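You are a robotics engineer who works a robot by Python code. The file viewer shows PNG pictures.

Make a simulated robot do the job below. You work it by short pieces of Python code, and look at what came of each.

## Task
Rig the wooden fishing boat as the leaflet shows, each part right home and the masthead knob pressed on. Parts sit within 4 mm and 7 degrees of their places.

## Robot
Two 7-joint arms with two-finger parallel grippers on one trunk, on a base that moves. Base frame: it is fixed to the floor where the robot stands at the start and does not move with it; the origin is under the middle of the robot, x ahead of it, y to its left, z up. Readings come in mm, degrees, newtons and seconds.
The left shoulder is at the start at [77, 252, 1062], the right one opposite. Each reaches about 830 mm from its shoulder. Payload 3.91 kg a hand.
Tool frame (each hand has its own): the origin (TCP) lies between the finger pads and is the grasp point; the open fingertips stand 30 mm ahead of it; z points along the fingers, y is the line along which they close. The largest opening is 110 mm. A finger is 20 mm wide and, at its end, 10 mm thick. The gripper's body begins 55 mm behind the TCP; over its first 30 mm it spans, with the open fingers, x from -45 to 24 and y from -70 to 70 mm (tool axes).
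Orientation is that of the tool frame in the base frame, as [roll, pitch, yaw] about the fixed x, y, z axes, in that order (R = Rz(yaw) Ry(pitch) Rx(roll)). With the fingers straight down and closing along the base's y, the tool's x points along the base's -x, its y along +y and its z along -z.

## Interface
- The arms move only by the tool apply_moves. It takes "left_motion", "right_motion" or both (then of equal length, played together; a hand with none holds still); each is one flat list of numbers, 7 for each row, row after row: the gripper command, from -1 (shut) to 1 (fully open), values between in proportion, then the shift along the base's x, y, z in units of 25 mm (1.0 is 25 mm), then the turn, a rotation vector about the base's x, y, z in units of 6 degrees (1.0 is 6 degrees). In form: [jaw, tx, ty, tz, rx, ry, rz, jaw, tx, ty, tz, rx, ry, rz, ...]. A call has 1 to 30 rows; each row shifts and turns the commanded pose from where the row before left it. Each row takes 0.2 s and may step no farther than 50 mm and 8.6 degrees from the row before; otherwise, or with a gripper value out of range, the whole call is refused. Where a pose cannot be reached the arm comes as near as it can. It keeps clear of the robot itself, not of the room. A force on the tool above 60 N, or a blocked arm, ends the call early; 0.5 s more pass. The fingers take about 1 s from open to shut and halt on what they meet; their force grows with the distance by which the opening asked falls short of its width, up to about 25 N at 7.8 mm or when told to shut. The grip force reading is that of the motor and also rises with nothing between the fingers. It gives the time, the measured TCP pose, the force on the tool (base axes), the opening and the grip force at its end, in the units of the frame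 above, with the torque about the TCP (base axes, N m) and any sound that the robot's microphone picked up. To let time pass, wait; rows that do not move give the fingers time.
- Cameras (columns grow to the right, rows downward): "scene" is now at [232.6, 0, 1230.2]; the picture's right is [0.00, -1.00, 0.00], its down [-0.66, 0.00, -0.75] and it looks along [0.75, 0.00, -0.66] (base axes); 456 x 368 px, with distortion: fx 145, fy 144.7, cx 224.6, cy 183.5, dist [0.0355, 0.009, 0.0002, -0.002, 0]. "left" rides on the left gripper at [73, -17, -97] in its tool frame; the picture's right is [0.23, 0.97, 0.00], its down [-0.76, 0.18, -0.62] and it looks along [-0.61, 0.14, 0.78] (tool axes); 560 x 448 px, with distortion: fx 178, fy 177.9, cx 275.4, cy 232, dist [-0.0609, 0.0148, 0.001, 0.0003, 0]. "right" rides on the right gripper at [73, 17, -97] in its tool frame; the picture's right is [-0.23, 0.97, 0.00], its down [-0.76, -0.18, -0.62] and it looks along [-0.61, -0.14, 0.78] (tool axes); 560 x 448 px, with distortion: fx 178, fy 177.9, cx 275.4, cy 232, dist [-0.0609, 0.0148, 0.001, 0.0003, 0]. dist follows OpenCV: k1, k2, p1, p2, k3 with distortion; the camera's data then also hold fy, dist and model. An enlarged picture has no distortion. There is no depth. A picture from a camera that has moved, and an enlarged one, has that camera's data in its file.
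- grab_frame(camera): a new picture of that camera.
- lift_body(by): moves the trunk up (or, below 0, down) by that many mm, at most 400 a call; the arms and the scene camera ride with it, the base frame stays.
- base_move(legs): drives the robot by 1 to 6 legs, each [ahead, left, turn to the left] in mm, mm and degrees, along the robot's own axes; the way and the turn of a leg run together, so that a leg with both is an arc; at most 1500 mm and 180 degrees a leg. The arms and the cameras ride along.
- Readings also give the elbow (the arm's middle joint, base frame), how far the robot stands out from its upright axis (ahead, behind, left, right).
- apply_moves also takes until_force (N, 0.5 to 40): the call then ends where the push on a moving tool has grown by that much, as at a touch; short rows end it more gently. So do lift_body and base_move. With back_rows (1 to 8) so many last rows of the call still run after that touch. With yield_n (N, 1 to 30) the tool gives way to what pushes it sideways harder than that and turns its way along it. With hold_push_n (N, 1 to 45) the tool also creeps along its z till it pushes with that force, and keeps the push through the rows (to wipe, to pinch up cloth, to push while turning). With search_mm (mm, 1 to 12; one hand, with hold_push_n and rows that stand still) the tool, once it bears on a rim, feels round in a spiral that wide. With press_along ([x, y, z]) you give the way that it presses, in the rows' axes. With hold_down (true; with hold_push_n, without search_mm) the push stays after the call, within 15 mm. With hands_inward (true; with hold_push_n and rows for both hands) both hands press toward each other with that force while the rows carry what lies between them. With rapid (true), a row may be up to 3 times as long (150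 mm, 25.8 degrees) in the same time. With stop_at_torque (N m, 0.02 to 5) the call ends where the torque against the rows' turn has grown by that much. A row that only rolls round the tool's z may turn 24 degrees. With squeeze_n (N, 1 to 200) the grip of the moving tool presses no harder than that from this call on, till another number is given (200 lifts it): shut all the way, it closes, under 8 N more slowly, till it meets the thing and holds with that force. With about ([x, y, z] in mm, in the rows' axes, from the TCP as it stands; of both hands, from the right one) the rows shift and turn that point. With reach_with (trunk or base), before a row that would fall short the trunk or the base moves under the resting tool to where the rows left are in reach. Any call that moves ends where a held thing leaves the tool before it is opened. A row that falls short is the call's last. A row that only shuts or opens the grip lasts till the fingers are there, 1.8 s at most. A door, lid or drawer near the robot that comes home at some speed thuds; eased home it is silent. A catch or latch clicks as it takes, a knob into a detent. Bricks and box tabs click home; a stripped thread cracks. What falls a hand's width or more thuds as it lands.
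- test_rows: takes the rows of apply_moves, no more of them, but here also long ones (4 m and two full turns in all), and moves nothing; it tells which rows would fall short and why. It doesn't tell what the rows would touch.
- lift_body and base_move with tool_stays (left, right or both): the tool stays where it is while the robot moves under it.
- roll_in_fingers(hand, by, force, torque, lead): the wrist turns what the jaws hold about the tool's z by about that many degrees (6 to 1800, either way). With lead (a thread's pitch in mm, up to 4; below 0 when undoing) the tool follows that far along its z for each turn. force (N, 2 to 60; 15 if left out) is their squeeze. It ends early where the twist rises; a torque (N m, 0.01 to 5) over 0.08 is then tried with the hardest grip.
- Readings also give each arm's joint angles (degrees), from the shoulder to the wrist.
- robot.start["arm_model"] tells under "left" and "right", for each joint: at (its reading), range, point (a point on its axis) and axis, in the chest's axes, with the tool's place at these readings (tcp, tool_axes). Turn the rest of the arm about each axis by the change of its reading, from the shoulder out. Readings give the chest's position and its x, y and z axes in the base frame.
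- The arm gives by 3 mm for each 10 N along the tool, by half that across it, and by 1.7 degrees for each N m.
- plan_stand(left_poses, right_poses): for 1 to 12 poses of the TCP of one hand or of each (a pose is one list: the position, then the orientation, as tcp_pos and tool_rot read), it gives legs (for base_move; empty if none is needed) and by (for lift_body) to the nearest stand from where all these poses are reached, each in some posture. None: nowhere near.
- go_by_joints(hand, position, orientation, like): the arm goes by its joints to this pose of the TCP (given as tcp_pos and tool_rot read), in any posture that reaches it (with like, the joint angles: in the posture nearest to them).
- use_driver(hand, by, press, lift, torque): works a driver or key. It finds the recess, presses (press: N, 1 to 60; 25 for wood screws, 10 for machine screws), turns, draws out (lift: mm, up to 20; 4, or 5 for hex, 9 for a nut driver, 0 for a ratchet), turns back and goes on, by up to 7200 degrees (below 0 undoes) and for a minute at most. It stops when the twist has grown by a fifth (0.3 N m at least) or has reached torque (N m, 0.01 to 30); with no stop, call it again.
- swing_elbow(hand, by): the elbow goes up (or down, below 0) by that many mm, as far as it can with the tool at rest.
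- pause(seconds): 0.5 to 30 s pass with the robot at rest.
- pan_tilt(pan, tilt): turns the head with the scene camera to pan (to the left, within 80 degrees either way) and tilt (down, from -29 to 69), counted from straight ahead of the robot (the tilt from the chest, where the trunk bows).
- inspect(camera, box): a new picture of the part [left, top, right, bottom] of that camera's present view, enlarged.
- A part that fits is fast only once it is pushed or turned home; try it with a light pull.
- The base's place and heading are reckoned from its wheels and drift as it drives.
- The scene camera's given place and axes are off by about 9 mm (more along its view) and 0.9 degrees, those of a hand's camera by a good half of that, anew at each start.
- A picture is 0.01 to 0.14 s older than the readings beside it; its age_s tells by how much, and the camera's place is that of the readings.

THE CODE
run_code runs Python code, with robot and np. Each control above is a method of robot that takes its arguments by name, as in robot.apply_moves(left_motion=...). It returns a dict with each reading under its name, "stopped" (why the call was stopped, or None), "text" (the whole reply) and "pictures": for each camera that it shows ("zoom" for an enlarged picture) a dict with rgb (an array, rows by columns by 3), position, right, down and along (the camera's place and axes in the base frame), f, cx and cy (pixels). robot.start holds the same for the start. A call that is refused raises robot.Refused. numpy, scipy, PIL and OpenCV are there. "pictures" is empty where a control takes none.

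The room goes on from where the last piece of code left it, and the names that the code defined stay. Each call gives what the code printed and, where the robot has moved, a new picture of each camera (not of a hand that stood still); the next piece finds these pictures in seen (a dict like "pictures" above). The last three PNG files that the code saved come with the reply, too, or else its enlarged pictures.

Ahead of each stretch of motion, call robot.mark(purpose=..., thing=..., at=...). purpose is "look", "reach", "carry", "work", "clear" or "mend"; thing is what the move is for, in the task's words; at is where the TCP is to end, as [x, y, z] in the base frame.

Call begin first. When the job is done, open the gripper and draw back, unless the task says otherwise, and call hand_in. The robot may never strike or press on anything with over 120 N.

Request:
begin()

```text
The code runs in /workdir/runs/start0.
time: 0.0
left_tcp_pos: [431.2, 30.7, 1189.5]
left_tool_rot: [-179.9, 0.0, 179.9]
left_ft_force: [-0.1, 0.3, -0.2]
left_ft_torque: [0.0, 0.01, -0.06]
left_gripper_width: 109.9
left_grasp_force: 0.1
left_joint angles: [152.4, 12.2, -72.9, 81.4, -61.5, 115.2, -99.7]
left_elbow: [356.6, 290.2, 1235.8]
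right_tcp_pos: [305.4, -304.7, 1160.6]
right_tool_rot: [180.0, 0.0, 179.9]
right_ft_force: [0.7, 0.4, 0.6]
right_ft_torque: [-0.01, 0.02, 0.0]
right_gripper_width: 109.9
right_grasp_force: 0.1
right_joint angles: [33.1, 124.4, 41.4, 120.0, 141.5, -101.5, 48.8]
right_elbow: [97.0, -516.5, 1267.0]
trunk travel left (down, up): [-325.0, 189.0]
robot x, y, heading: [2.9, -1.0, 0.2]
stands out: [477.0, 311.0, 367.0, 595.0]
chest position: [59.0, -0.2, 1072.3]
chest axes: [[0.8457, 0.0, -0.5337], [0.0, 1.0, 0.0], [0.5337, 0.0, 0.8457]]
head pan, tilt: [0.0, 41.0]
at 0 s; pictures: scene, right, left
```

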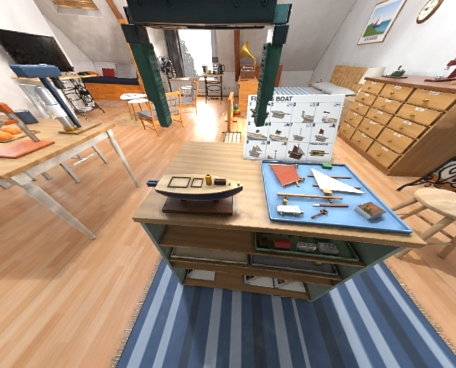

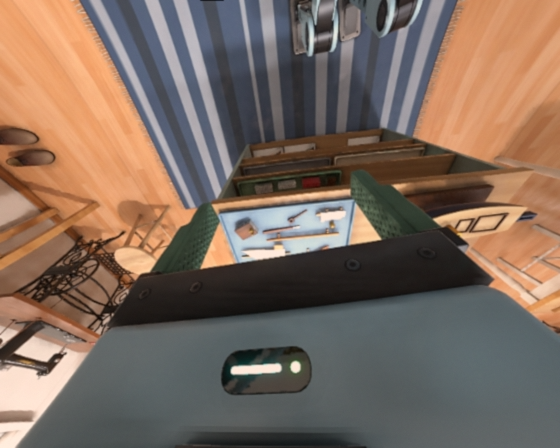

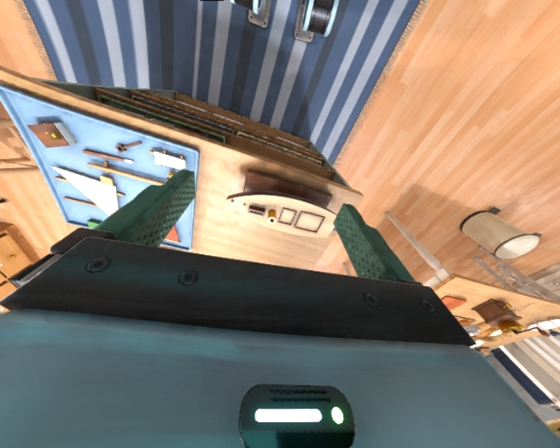

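```python
import numpy as np
from PIL import Image
print(robot.start.keys())
def insp(cam, box, name):
    r = robot.inspect(camera=cam, box=box)
    p = r['pictures']['zoom']
    Image.fromarray(p['rgb']).save(name)
    return p
z1 = insp('scene',[240,88,350,168],'leaf.png')
z2 = insp('scene',[255,150,415,240],'tray.png')
z3 = insp('scene',[135,155,255,230],'boat.png')
print({k:v for k,v in z1.items() if k!='rgb'}, z1['rgb'].shape)
print({k:(v if k!='rgb' else v.shape) for k,v in robot.start['pictures']['scene'].items()})
```

```text
dict_keys(['stopped', 'text', 'time', 'left_tcp_pos', 'left_tool_rot', 'left_ft_force', 'left_ft_torque', 'left_gripper_width', 'left_grasp_force', 'left_joint angles', 'left_elbow', 'right_tcp_pos', 'right_tool_rot', 'right_ft_force', 'right_ft_torque', 'right_gripper_width', 'right_grasp_force', 'right_joint angles', 'right_elbow', 'trunk travel left (down, up)', 'robot x, y, heading', 'stands out', 'chest position', 'chest axes', 'head pan, tilt', 'pictures', 'arm_model'])
{'position': array([ 232.6,    0. , 1230.2]), 'right': array([ 0., -1.,  0.]), 'down': array([-0.6567,  0.    , -0.7542]), 'along': array([ 0.7542,  0.    , -0.6567]), 'f': 617.6, 'cx': -65.3, 'cy': 419.0, 'age_s': 0.046} (373, 456, 3)
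{'position': array([ 232.6,    0. , 1230.2]), 'right': array([ 0., -1.,  0.]), 'down': array([-0.6567,  0.    , -0.7542]), 'along': array([ 0.7542,  0.    , -0.6567]), 'f': 145.0, 'cx': 224.6, 'cy': 183.5, 'fy': 144.7, 'dist': array([ 0.0355,  0.009 ,  0.0002, -0.002 ,  0.    ]), 'model': 'radial', 'age_s': 0.046, 'rgb': (368, 456, 3)}
at 0 s; pictures: leaf.png, tray.png, boat.png
```

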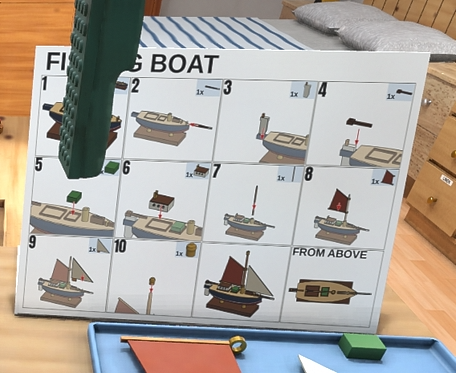

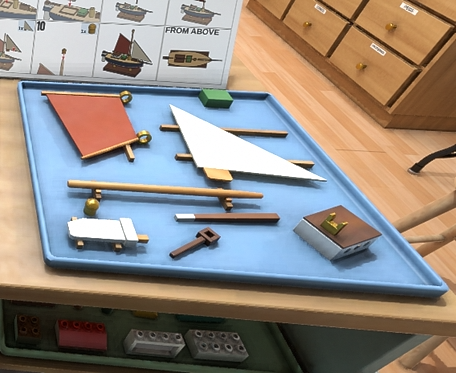

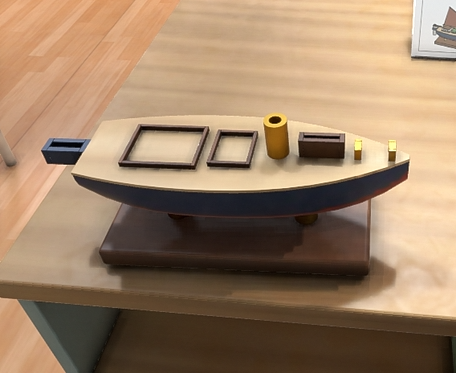

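```python
def big(p, name, s=2):
    im = Image.fromarray(p['rgb']); im = im.resize((im.width*s, im.height*s), Image.LANCZOS); im.save(name)
def insp(cam, box, name=None, s=2):
    r = robot.inspect(camera=cam, box=box)
    p = r['pictures']['zoom']
    if name: big(p,name,s)
    return p
a=insp('scene',[245,100,300,144],'l1.png')
b=insp('scene',[290,100,345,144],'l2.png')
c=insp('scene',[243,122,298,166],'l3.png')
print(a['f'],a['rgb'].shape)
```

```text
1213.9 (373, 456, 3)
at 0 s; pictures: l1.png, l2.png, l3.png
```

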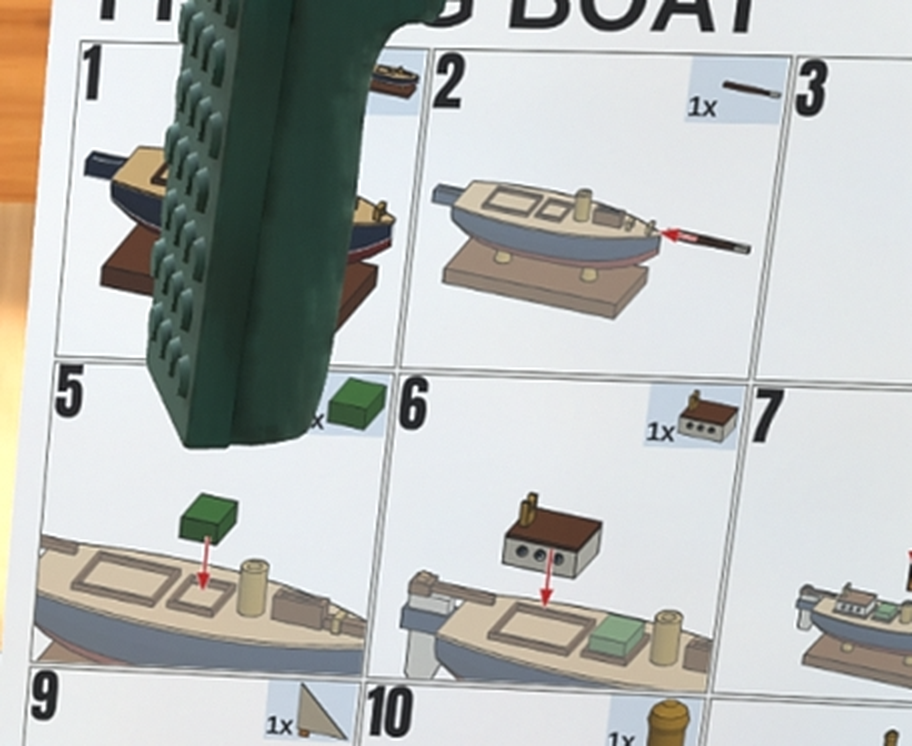

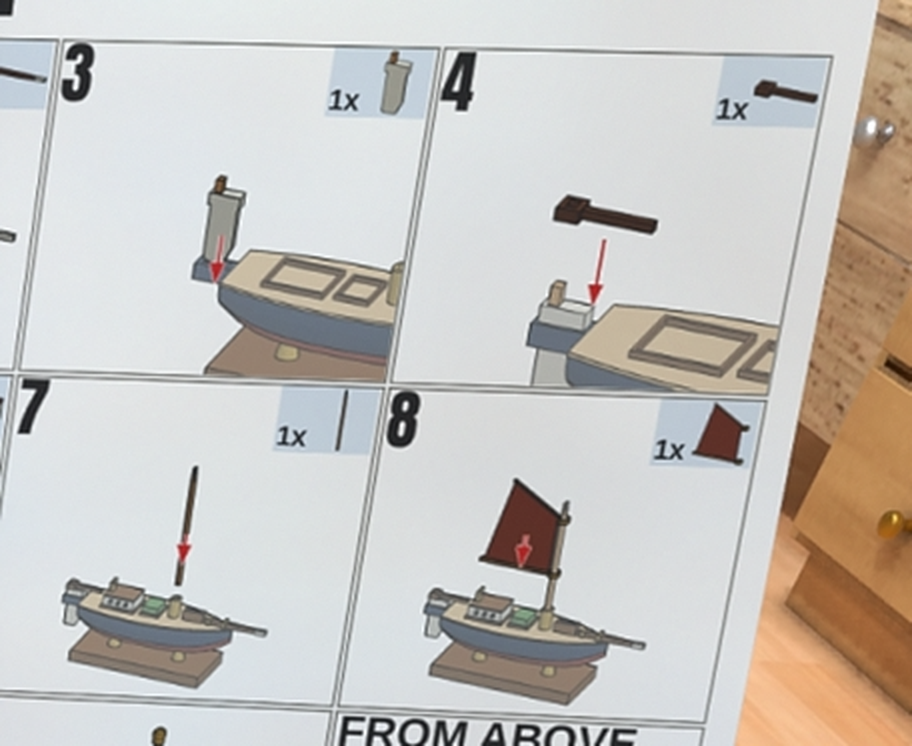

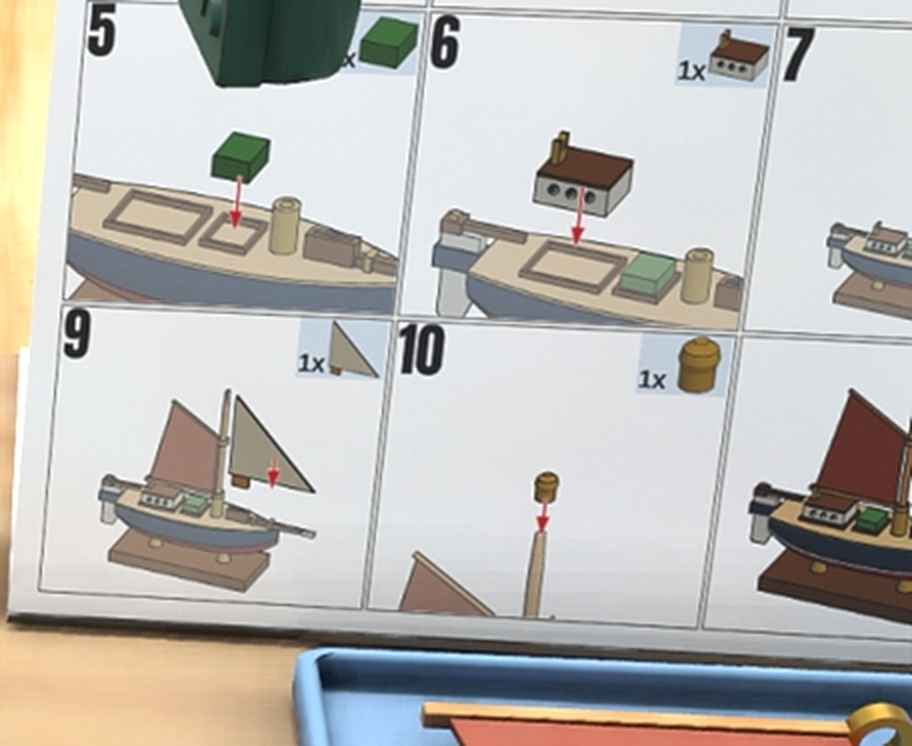

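```python
a=insp('scene',[284,132,334,172],'l1.png')
b=insp('scene',[262,158,322,206],'l2.png')
c=insp('scene',[268,185,338,230],'l3.png')
```

```text
at 0 s; pictures: l1.png, l2.png, l3.png
```

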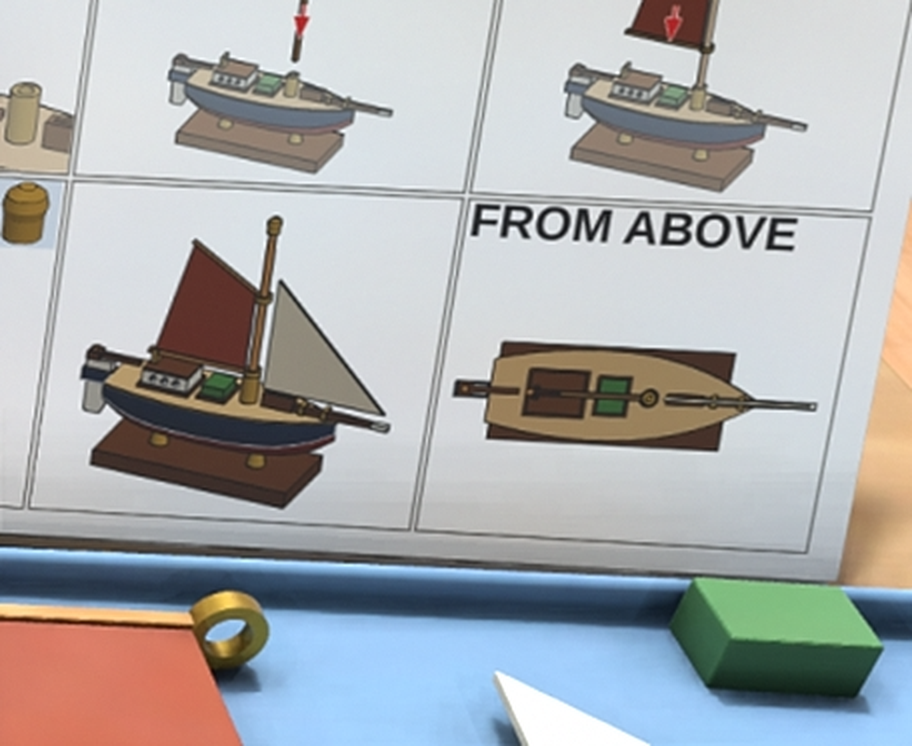

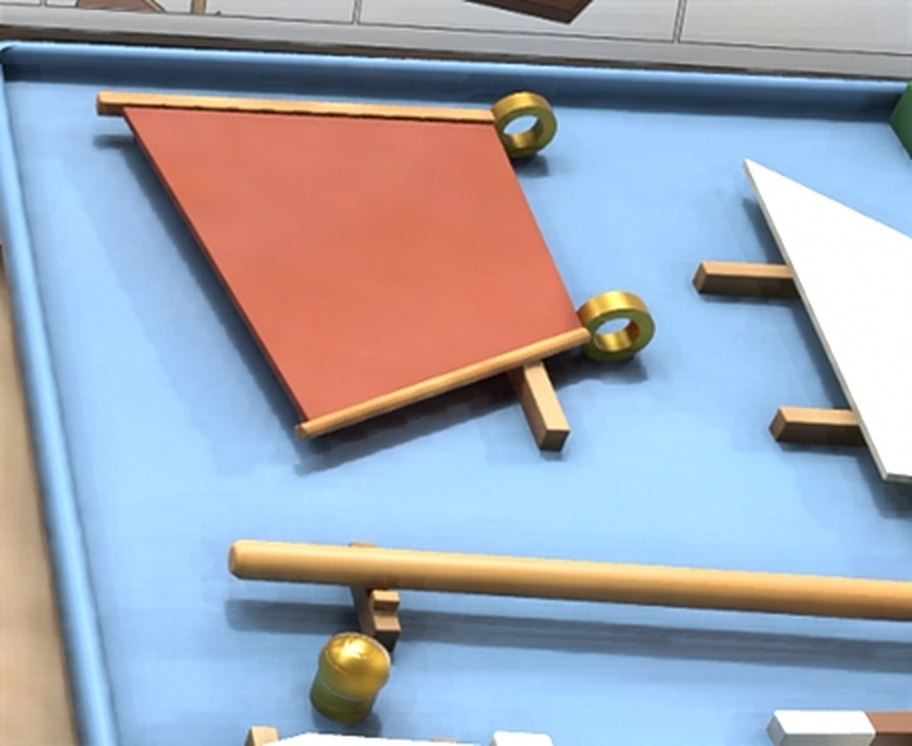

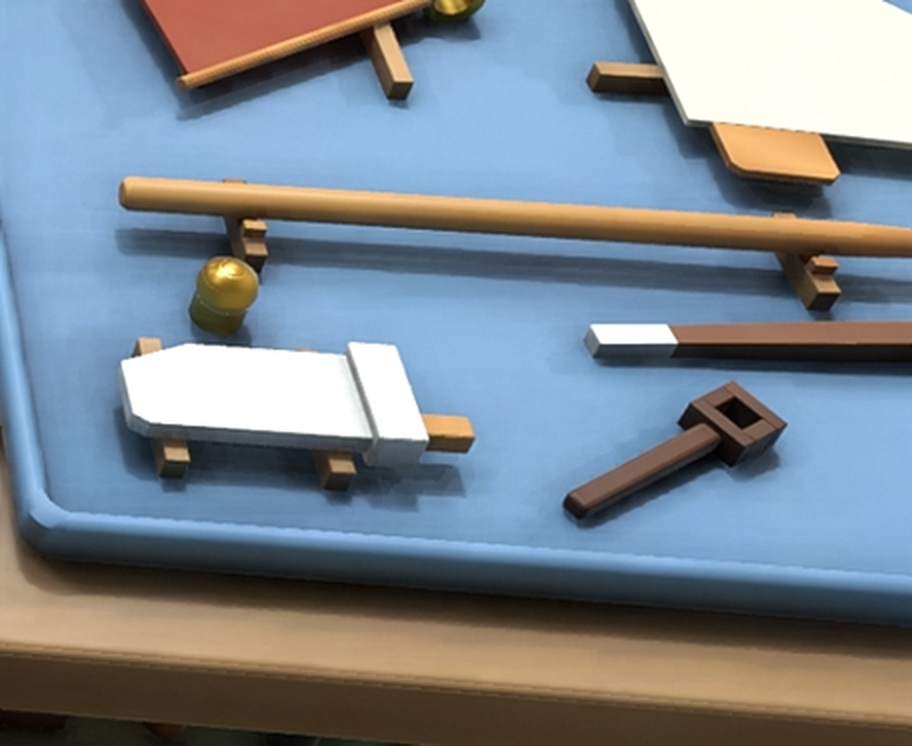

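```python
a=insp('scene',[325,180,395,230],'l1.png')
b=insp('scene',[140,162,200,210],'l2.png')
c=insp('scene',[195,162,250,206],'l3.png')
```

```text
at 0 s; pictures: l1.png, l2.png, l3.png
```

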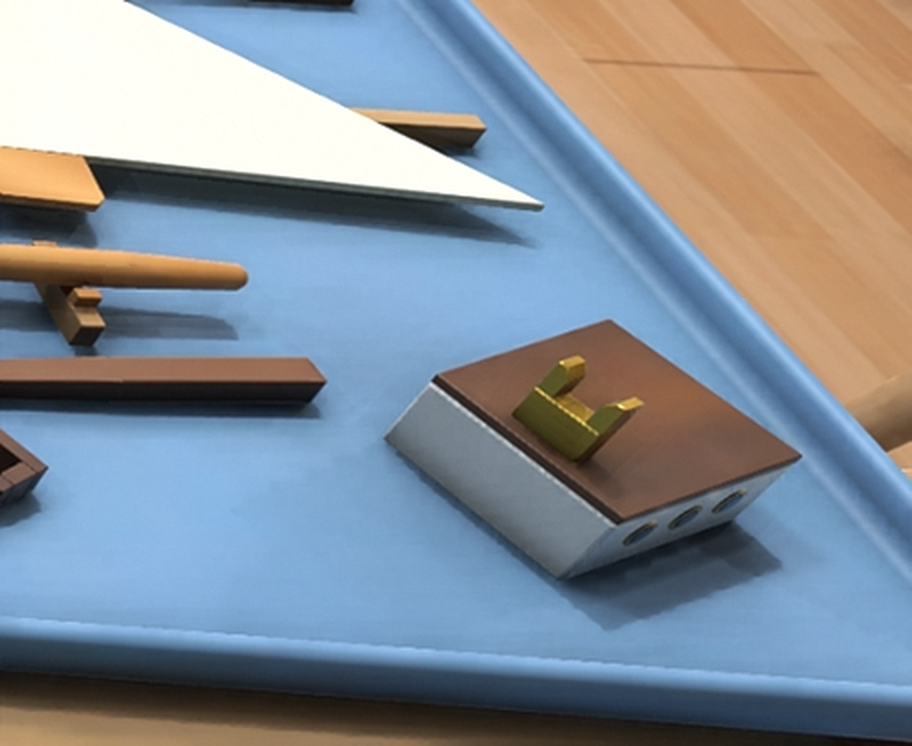

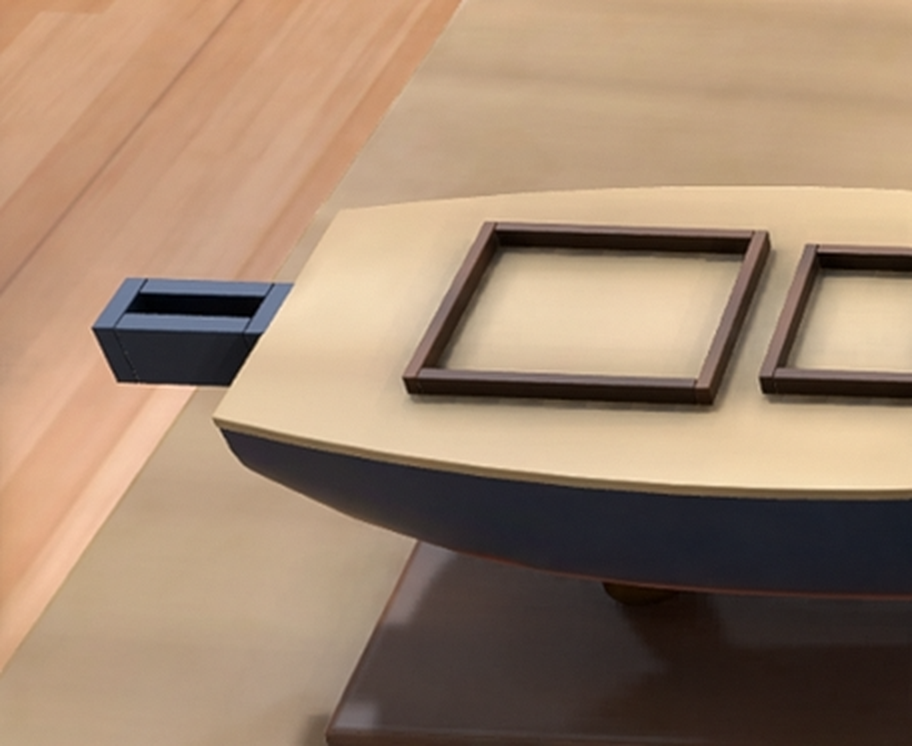

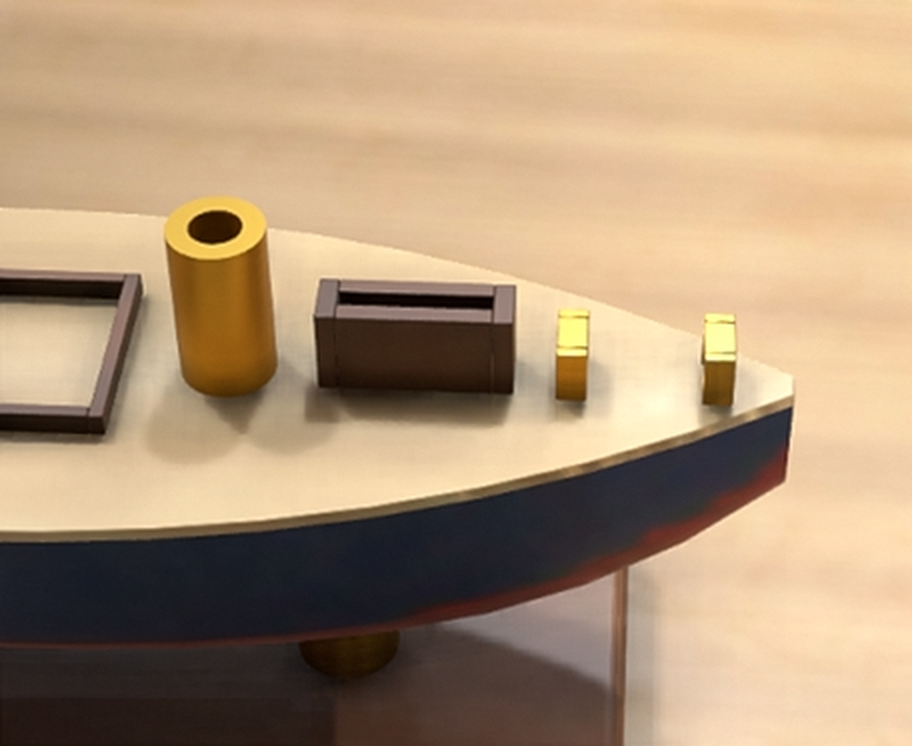

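```python
a=insp('left',[220,170,345,260],'l1.png')
b=insp('left',[15,100,205,250],'l2.png')
c=insp('right',[215,185,365,275],'l3.png')
for p in (a,b,c): print({k:(v if k!='rgb' else v.shape) for k,v in p.items()})
print(robot.start['arm_model'])
```

```text
{'position': array([ 359.1,   13. , 1286.1]), 'right': array([-2.278e-01,  9.737e-01,  2.000e-04]), 'down': array([0.7616, 0.178 , 0.6231]), 'along': array([ 0.6067,  0.1421, -0.7821]), 'f': 785.7, 'cx': 247.8, 'cy': 299.5, 'age_s': 0.039, 'rgb': (445, 560, 3)}
{'position': array([ 359.1,   13. , 1286.1]), 'right': array([-2.278e-01,  9.737e-01,  2.000e-04]), 'down': array([0.7616, 0.178 , 0.6231]), 'along': array([ 0.6067,  0.1421, -0.7821]), 'f': 483.0, 'cx': 752.7, 'cy': 388.6, 'age_s': 0.039, 'rgb': (445, 560, 3)}
{'position': array([ 231.1, -288.7, 1257.6]), 'right': array([0.2281, 0.9736, 0.0021]), 'down': array([ 0.7607, -0.1795,  0.6239]), 'along': array([ 0.6077, -0.1407, -0.7816]), 'f': 653.8, 'cx': 224.5, 'cy': 230.4, 'age_s': 0.037, 'rgb': (445, 560, 3)}
{'left': {'at': [152.41, 12.18, -72.89, 81.39, -61.5, 115.16, -99.73], 'range': [[-66.0, 170.0], [-23.0, 147.0], [-147.0, 147.0], [2.0, 144.0], [-164.0, 164.0], [-115.0, 115.0], [-172.0, 172.0]], 'point': [[20.0, 182.0, 0.0], [20.0, 252.0, 0.0], [65.2, 273.1, 86.5], [165.6, 294.2, 297.8], [170.2, 216.9, 365.4], [149.8, 30.6, 457.6], [179.2, 30.6, 411.1]], 'axis': [[0.0, -1.0, 0.0], [-0.8863, 0.0, 0.4632], [-0.4527, -0.211, -0.8663], [0.8758, -0.2877, -0.3876], [0.0977, 0.8921, -0.4412], [0.8333, 0.169, 0.5263], [-0.534, 0.0001, 0.8455]], 'slides': [False, False, False, False, False, False, False], 'tcp': [251.3, 30.6, 296.9], 'tool_axes': [[-0.8455, -0.0001, -0.534], [0.0, 1.0, -0.0001], [0.534, -0.0001, -0.8455]]}, 'right': {'at': [33.06, 124.36, 41.41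, 120.02, 141.48, -101.5, 48.78], 'range': [[-66.0, 170.0], [-23.0, 147.0], [-147.0, 147.0], [2.0, 144.0], [-164.0, 164.0], [-115.0, 115.0], [-172.0, 172.0]], 'point': [[20.0, -182.0, 0.0], [20.0, -252.0, 0.0], [-10.7, -334.4, 47.2], [-72.5, -515.5, 183.4], [-32.3, -459.0, 259.2], [59.7, -305.2, 366.6], [89.1, -305.2, 320.1]], 'axis': [[0.0, -1.0, 0.0], [-0.8381, 0.0, -0.5455], [-0.3078, -0.8255, 0.473], [-0.8921, 0.4233, 0.1581], [0.4404, 0.7362, 0.5139], [0.6351, -0.66, 0.4013], [0.5341, -0.0002, -0.8454]], 'slides': [False, False, False, False, False, False, False], 'tcp': [161.2, -305.3, 205.9], 'tool_axes': [[-0.8454, 0.0015, -0.5341], [0.0013, 1.0, 0.0007], [0.5341, -0.0002, -0.8454]]}}
at 0 s; pictures: l1.png, l2.png, l3.png
```

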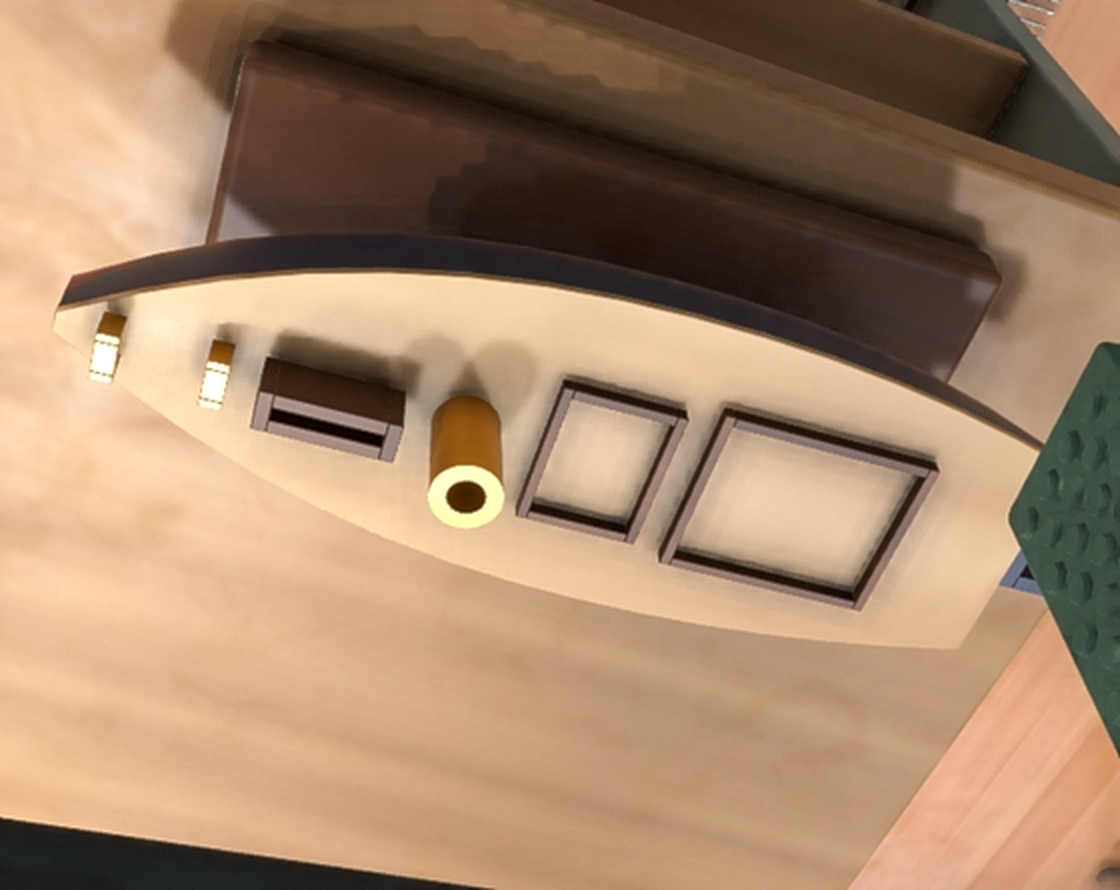

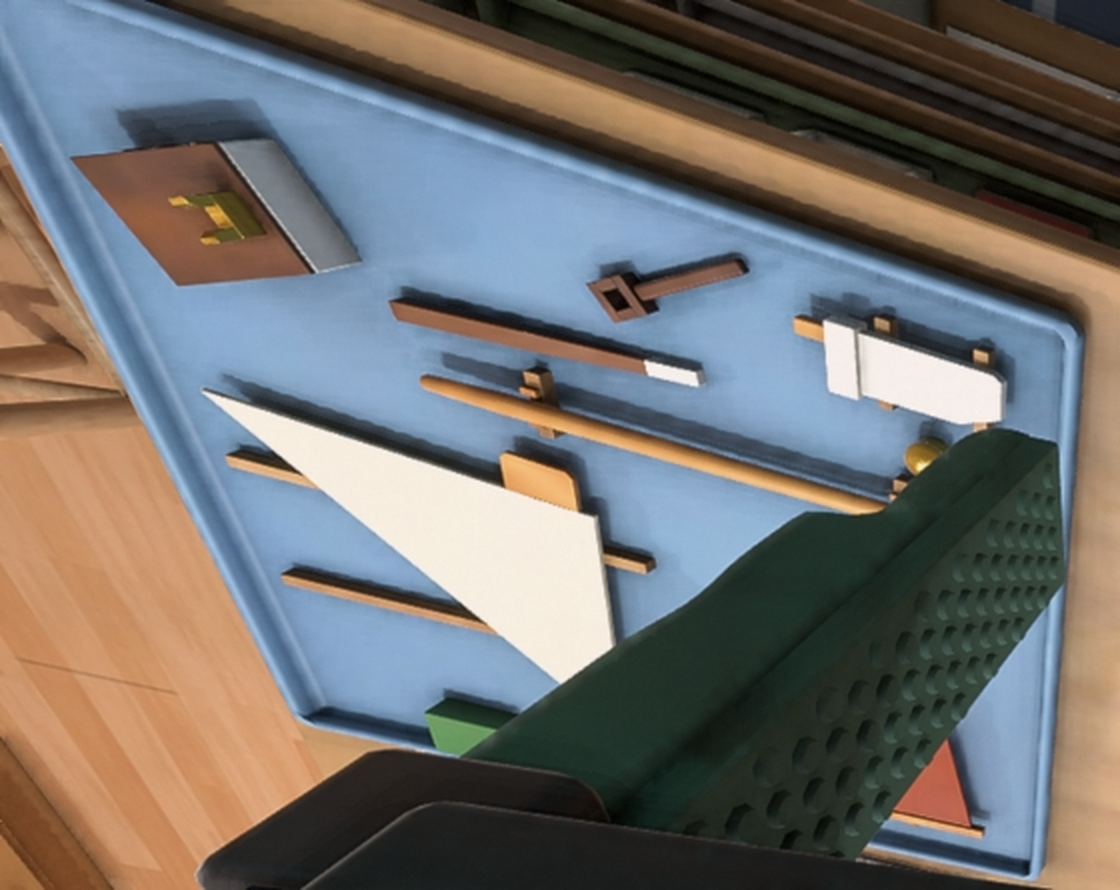

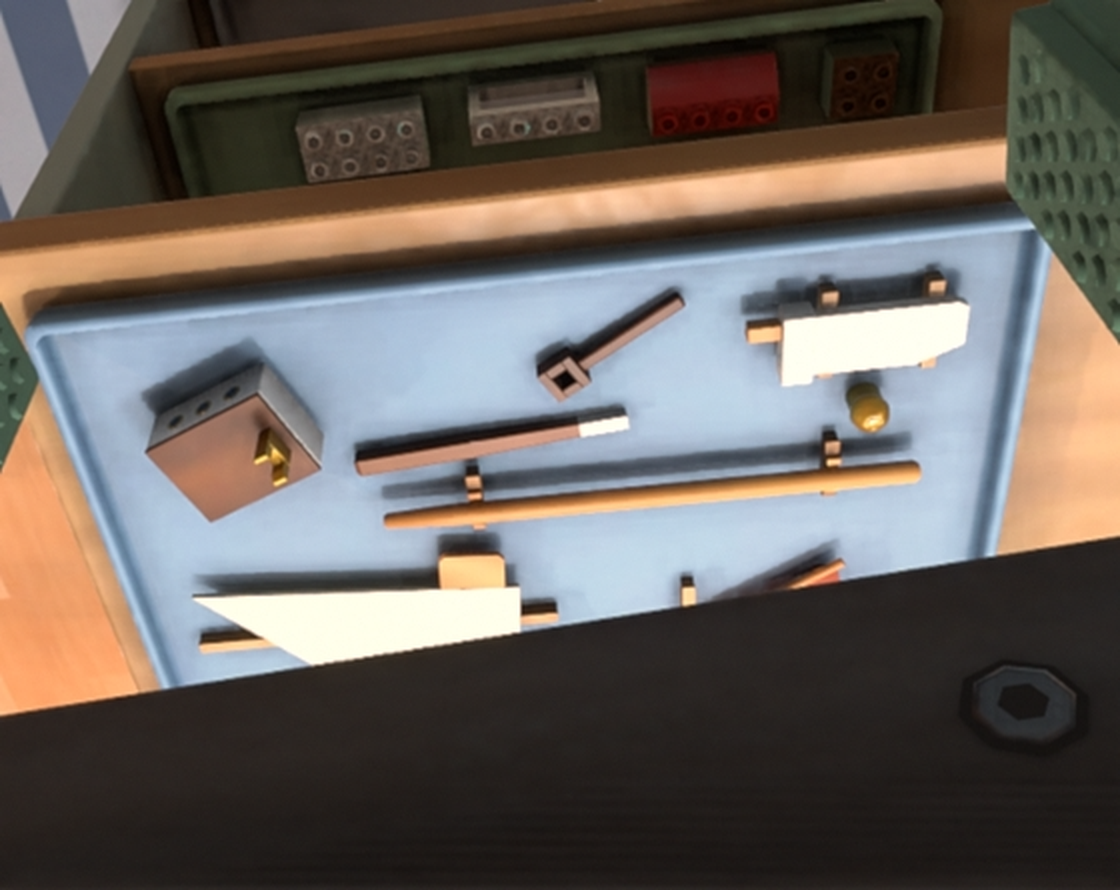

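```python
import cv2, pickle
from PIL import ImageDraw
from scipy.spatial.transform import Rotation as Rot
from scipy.optimize import least_squares
np.set_printoptions(precision=2, suppress=True, linewidth=160)
V={}   # views
CAL={c:np.zeros(6) for c in ('scene','left','right')}  # cam-frame shift (mm), rotvec(deg)
def view(name, cam, box, s=2, save=True):
    p = robot.inspect(camera=cam, box=[int(round(x)) for x in box])['pictures']['zoom']
    R=np.array([p['right'],p['down'],p['along']]).T
    U,_,Vt=np.linalg.svd(R); R=U@Vt
    V[name]=dict(cam=cam,pos=np.array(p['position'],float),R=R,f=p['f']*s,cx=(p['cx']+.5)*s-.5,cy=(p['cy']+.5)*s-.5,
                 img=np.array(Image.fromarray(p['rgb']).resize((p['rgb'].shape[1]*s,p['rgb'].shape[0]*s),Image.LANCZOS)))
    if save: Image.fromarray(V[name]['img']).save(name+'.png')
    return V[name]
def campose(v,cal=None):
    c=(cal or CAL)[v['cam']]
    return v['pos']+v['R']@c[:3], v['R']@Rot.from_rotvec(np.radians(c[3:])).as_matrix()
def proj(name,P,cal=None):
    v=V[name]; o,R=campose(v,cal); q=(np.atleast_2d(P)-o)@R
    uv=np.c_[v['f']*q[:,0]/q[:,2]+v['cx'], v['f']*q[:,1]/q[:,2]+v['cy']]
    return uv[0] if np.ndim(P)==1 else uv
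def ray(name,uv,cal=None):
    v=V[name]; o,R=campose(v,cal); d=R@np.array([(uv[0]-v['cx'])/v['f'],(uv[1]-v['cy'])/v['f'],1]); return o,d/np.linalg.norm(d)
def onz(name,uv,z):
    o,d=ray(name,uv); return o+d*(z-o[2])/d[2]
def tri(obs,cal=None):
    A=np.zeros((3,3));b=np.zeros(3)
    for n,uv in obs.items():
        o,d=ray(n,uv,cal); M=np.eye(3)-np.outer(d,d); A+=M; b+=M@o
    P=np.linalg.solve(A,b)
    e=[np.linalg.norm(np.cross(P-ray(n,uv,cal)[0],ray(n,uv,cal)[1])) for n,uv in obs.items()]
    return P,np.array(e)
view('sB','scene',[140,150,250,235]); view('lB','left',[220,170,345,260]); view('rB','right',[415,180,545,260])
```

```text
at 0 s; pictures: sB.png, lB.png, rB.png
```

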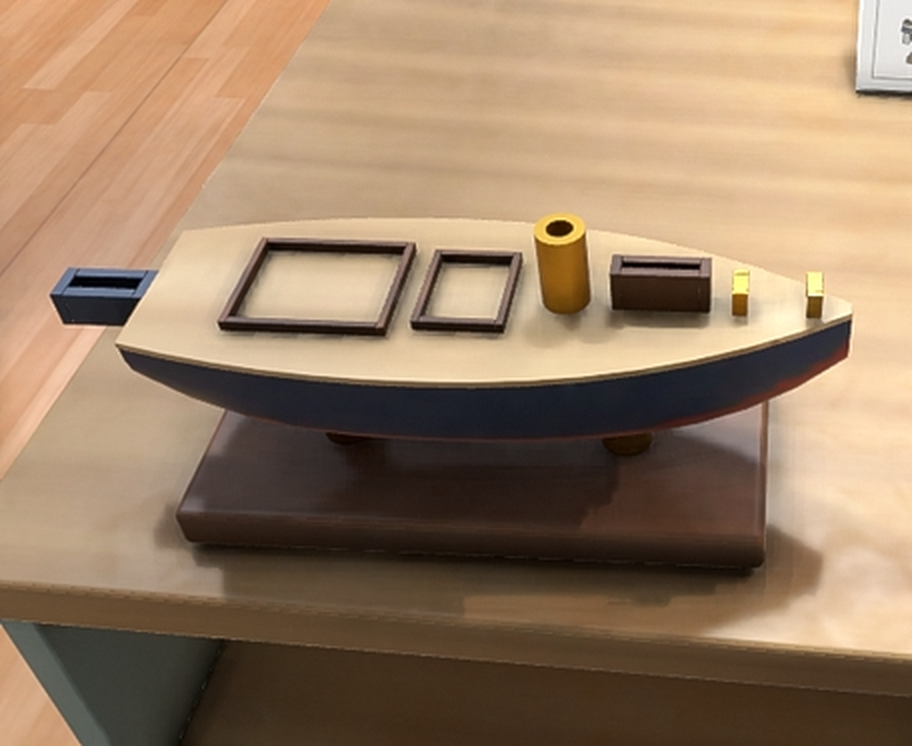

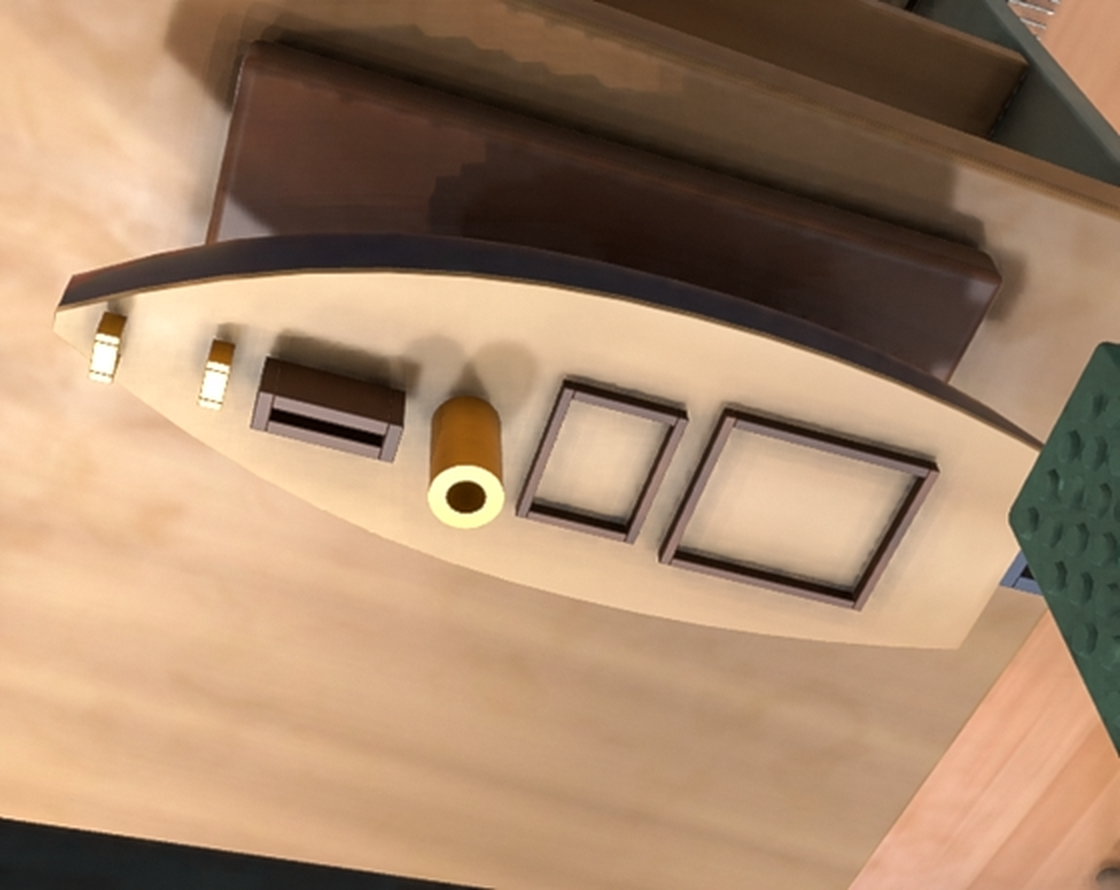

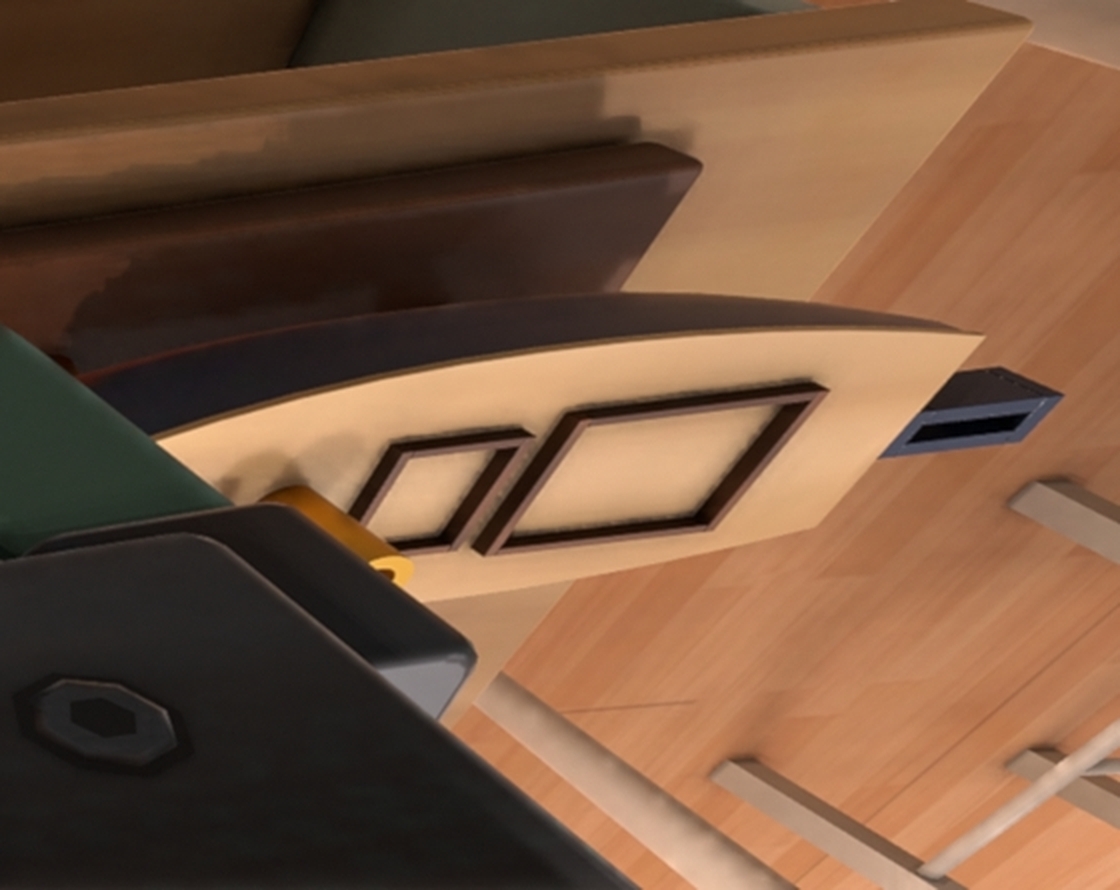

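```python
view('sT','scene',[258,155,398,240]); view('lT','left',[15,100,205,250]); view('rT','right',[215,185,365,275])
OBS={
 'mast_hole':{'sB':(560,228),'lB':(466,496)},
 'cab_NS':{'sB':(218,321),'lB':(938,469),'rB':(829,390)},   # cabin frame outer top corner: near side, stern
 'cab_FS':{'sB':(263,238),'lB':(861,609),'rB':(713,529)},
 'cab_FB':{'sB':(416,242),'lB':(659,562),'rB':(484,555)},
 'cab_NB':{'sB':(386,326),'lB':(723,415),'rB':(580,419)},
 'stern_N':{'sB':(116,344),'rB':(984,336)},
 'stern_F':{'sB':(182,230),'lB':(957,648),'rB':(816,527)},
 'rud_NS':{'sB':(50,293),'rB':(1064,396)},
 'rud_FS':{'sB':(68,268),'rB':(1021,441)},
}
for k,o in OBS.items(): print(k,*tri(o))
```

```text
mast_hole [581.12  53.73 960.41] [3.46 3.46]
cab_NS [551.39 174.84 941.65] [4.53 5.57 6.02]
cab_FS [599.12 171.99 941.84] [4.78 6.23 6.31]
cab_FB [595.44 112.45 942.25] [4.71 6.51 6.92]
cab_NB [547.31 114.65 942.38] [4.85 6.2  6.92]
stern_N [532.26 197.54 946.12] [1.91 1.91]
stern_F [609.85 207.05 937.4 ] [4.1  5.79 6.08]
rud_NS [558.3  230.24 946.39] [1.98 1.98]
rud_FS [572.81 229.62 946.09] [1.84 1.84]
at 0 s; pictures: sT.png, lT.png, rT.png
```

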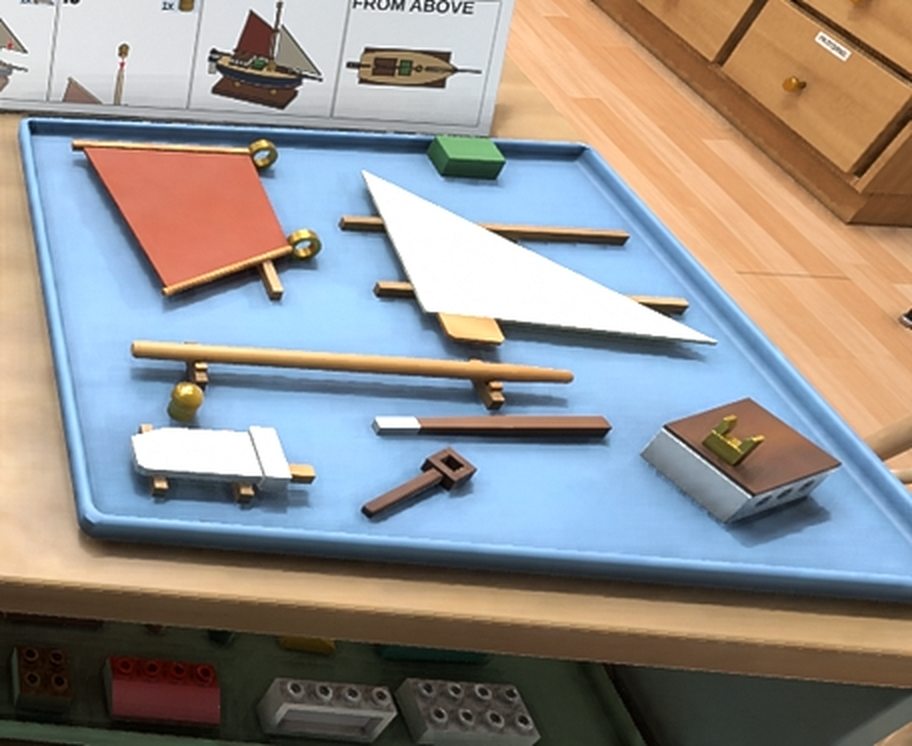

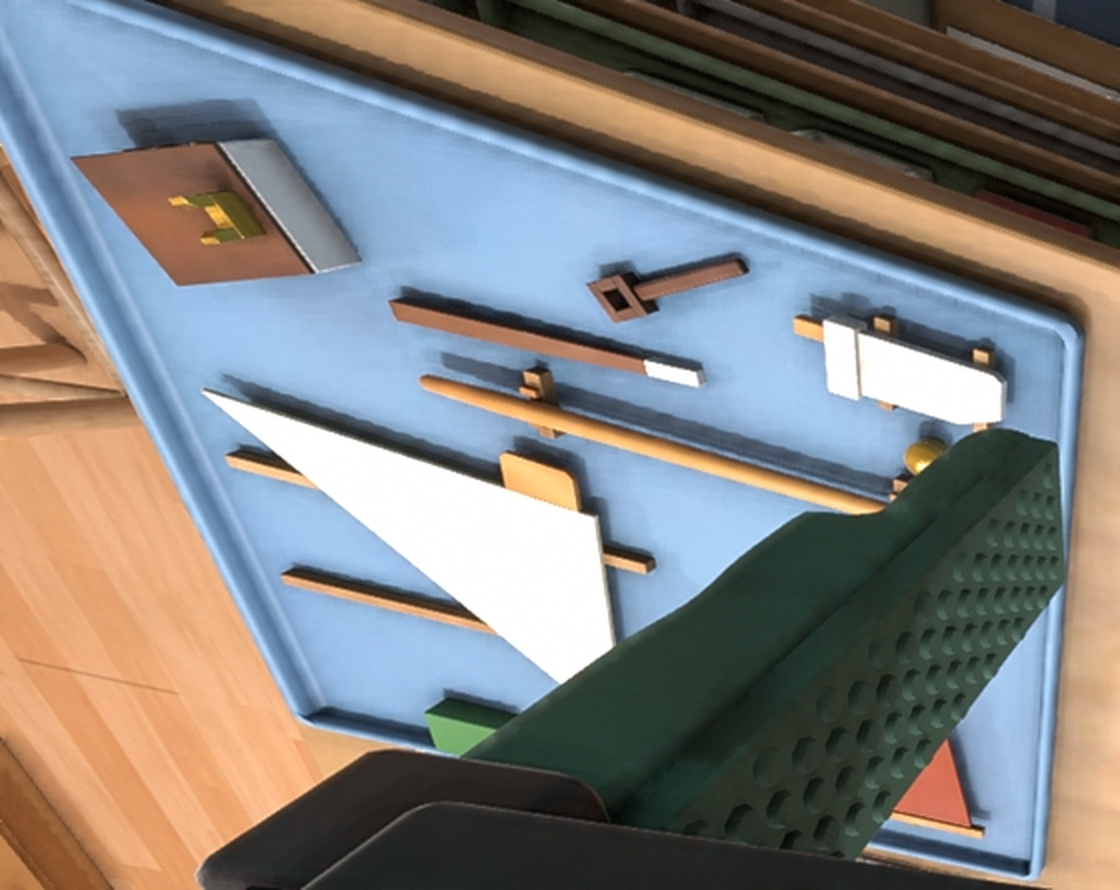

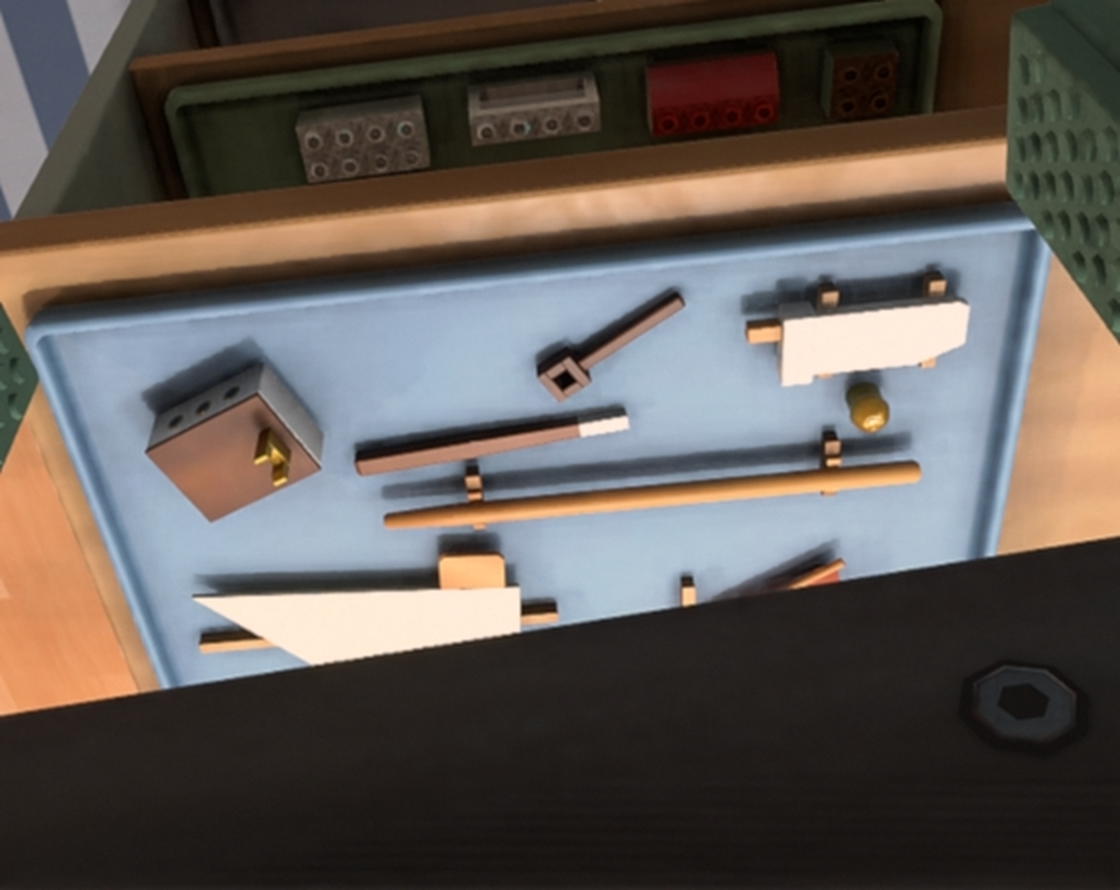

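```python
view('lF1','left',[140,155,220,235]); view('lF2','left',[315,190,395,270]); view('sF','scene',[140,60,290,140])
def pose(r,h):
    return np.array(r[h+'_tcp_pos'],float), Rot.from_euler('xyz',r[h+'_tool_rot'],degrees=True).as_matrix()
p,R=pose(robot.start,'left')
for sy in (-1,1):
  for sx in (-1,1):
    P=p+R@np.array([10*sx,55*sy,30]); print(sx,sy,proj('lF1',P),proj('lF2',P),proj('sF',P))
```

```text
-1 -1 [881.48 554.49] [-1059.91   160.1 ] [619.12 508.64]
1 -1 [880.45 306.31] [-1060.95   -91.82] [627.52 541.53]
-1 1 [2229.19  818.41] [308.12 428.  ] [136.54 509.21]
1 1 [2339.36  618.8 ] [419.96 225.37] [106.37 542.1 ]
at 0 s; pictures: lF1.png, lF2.png, sF.png
```

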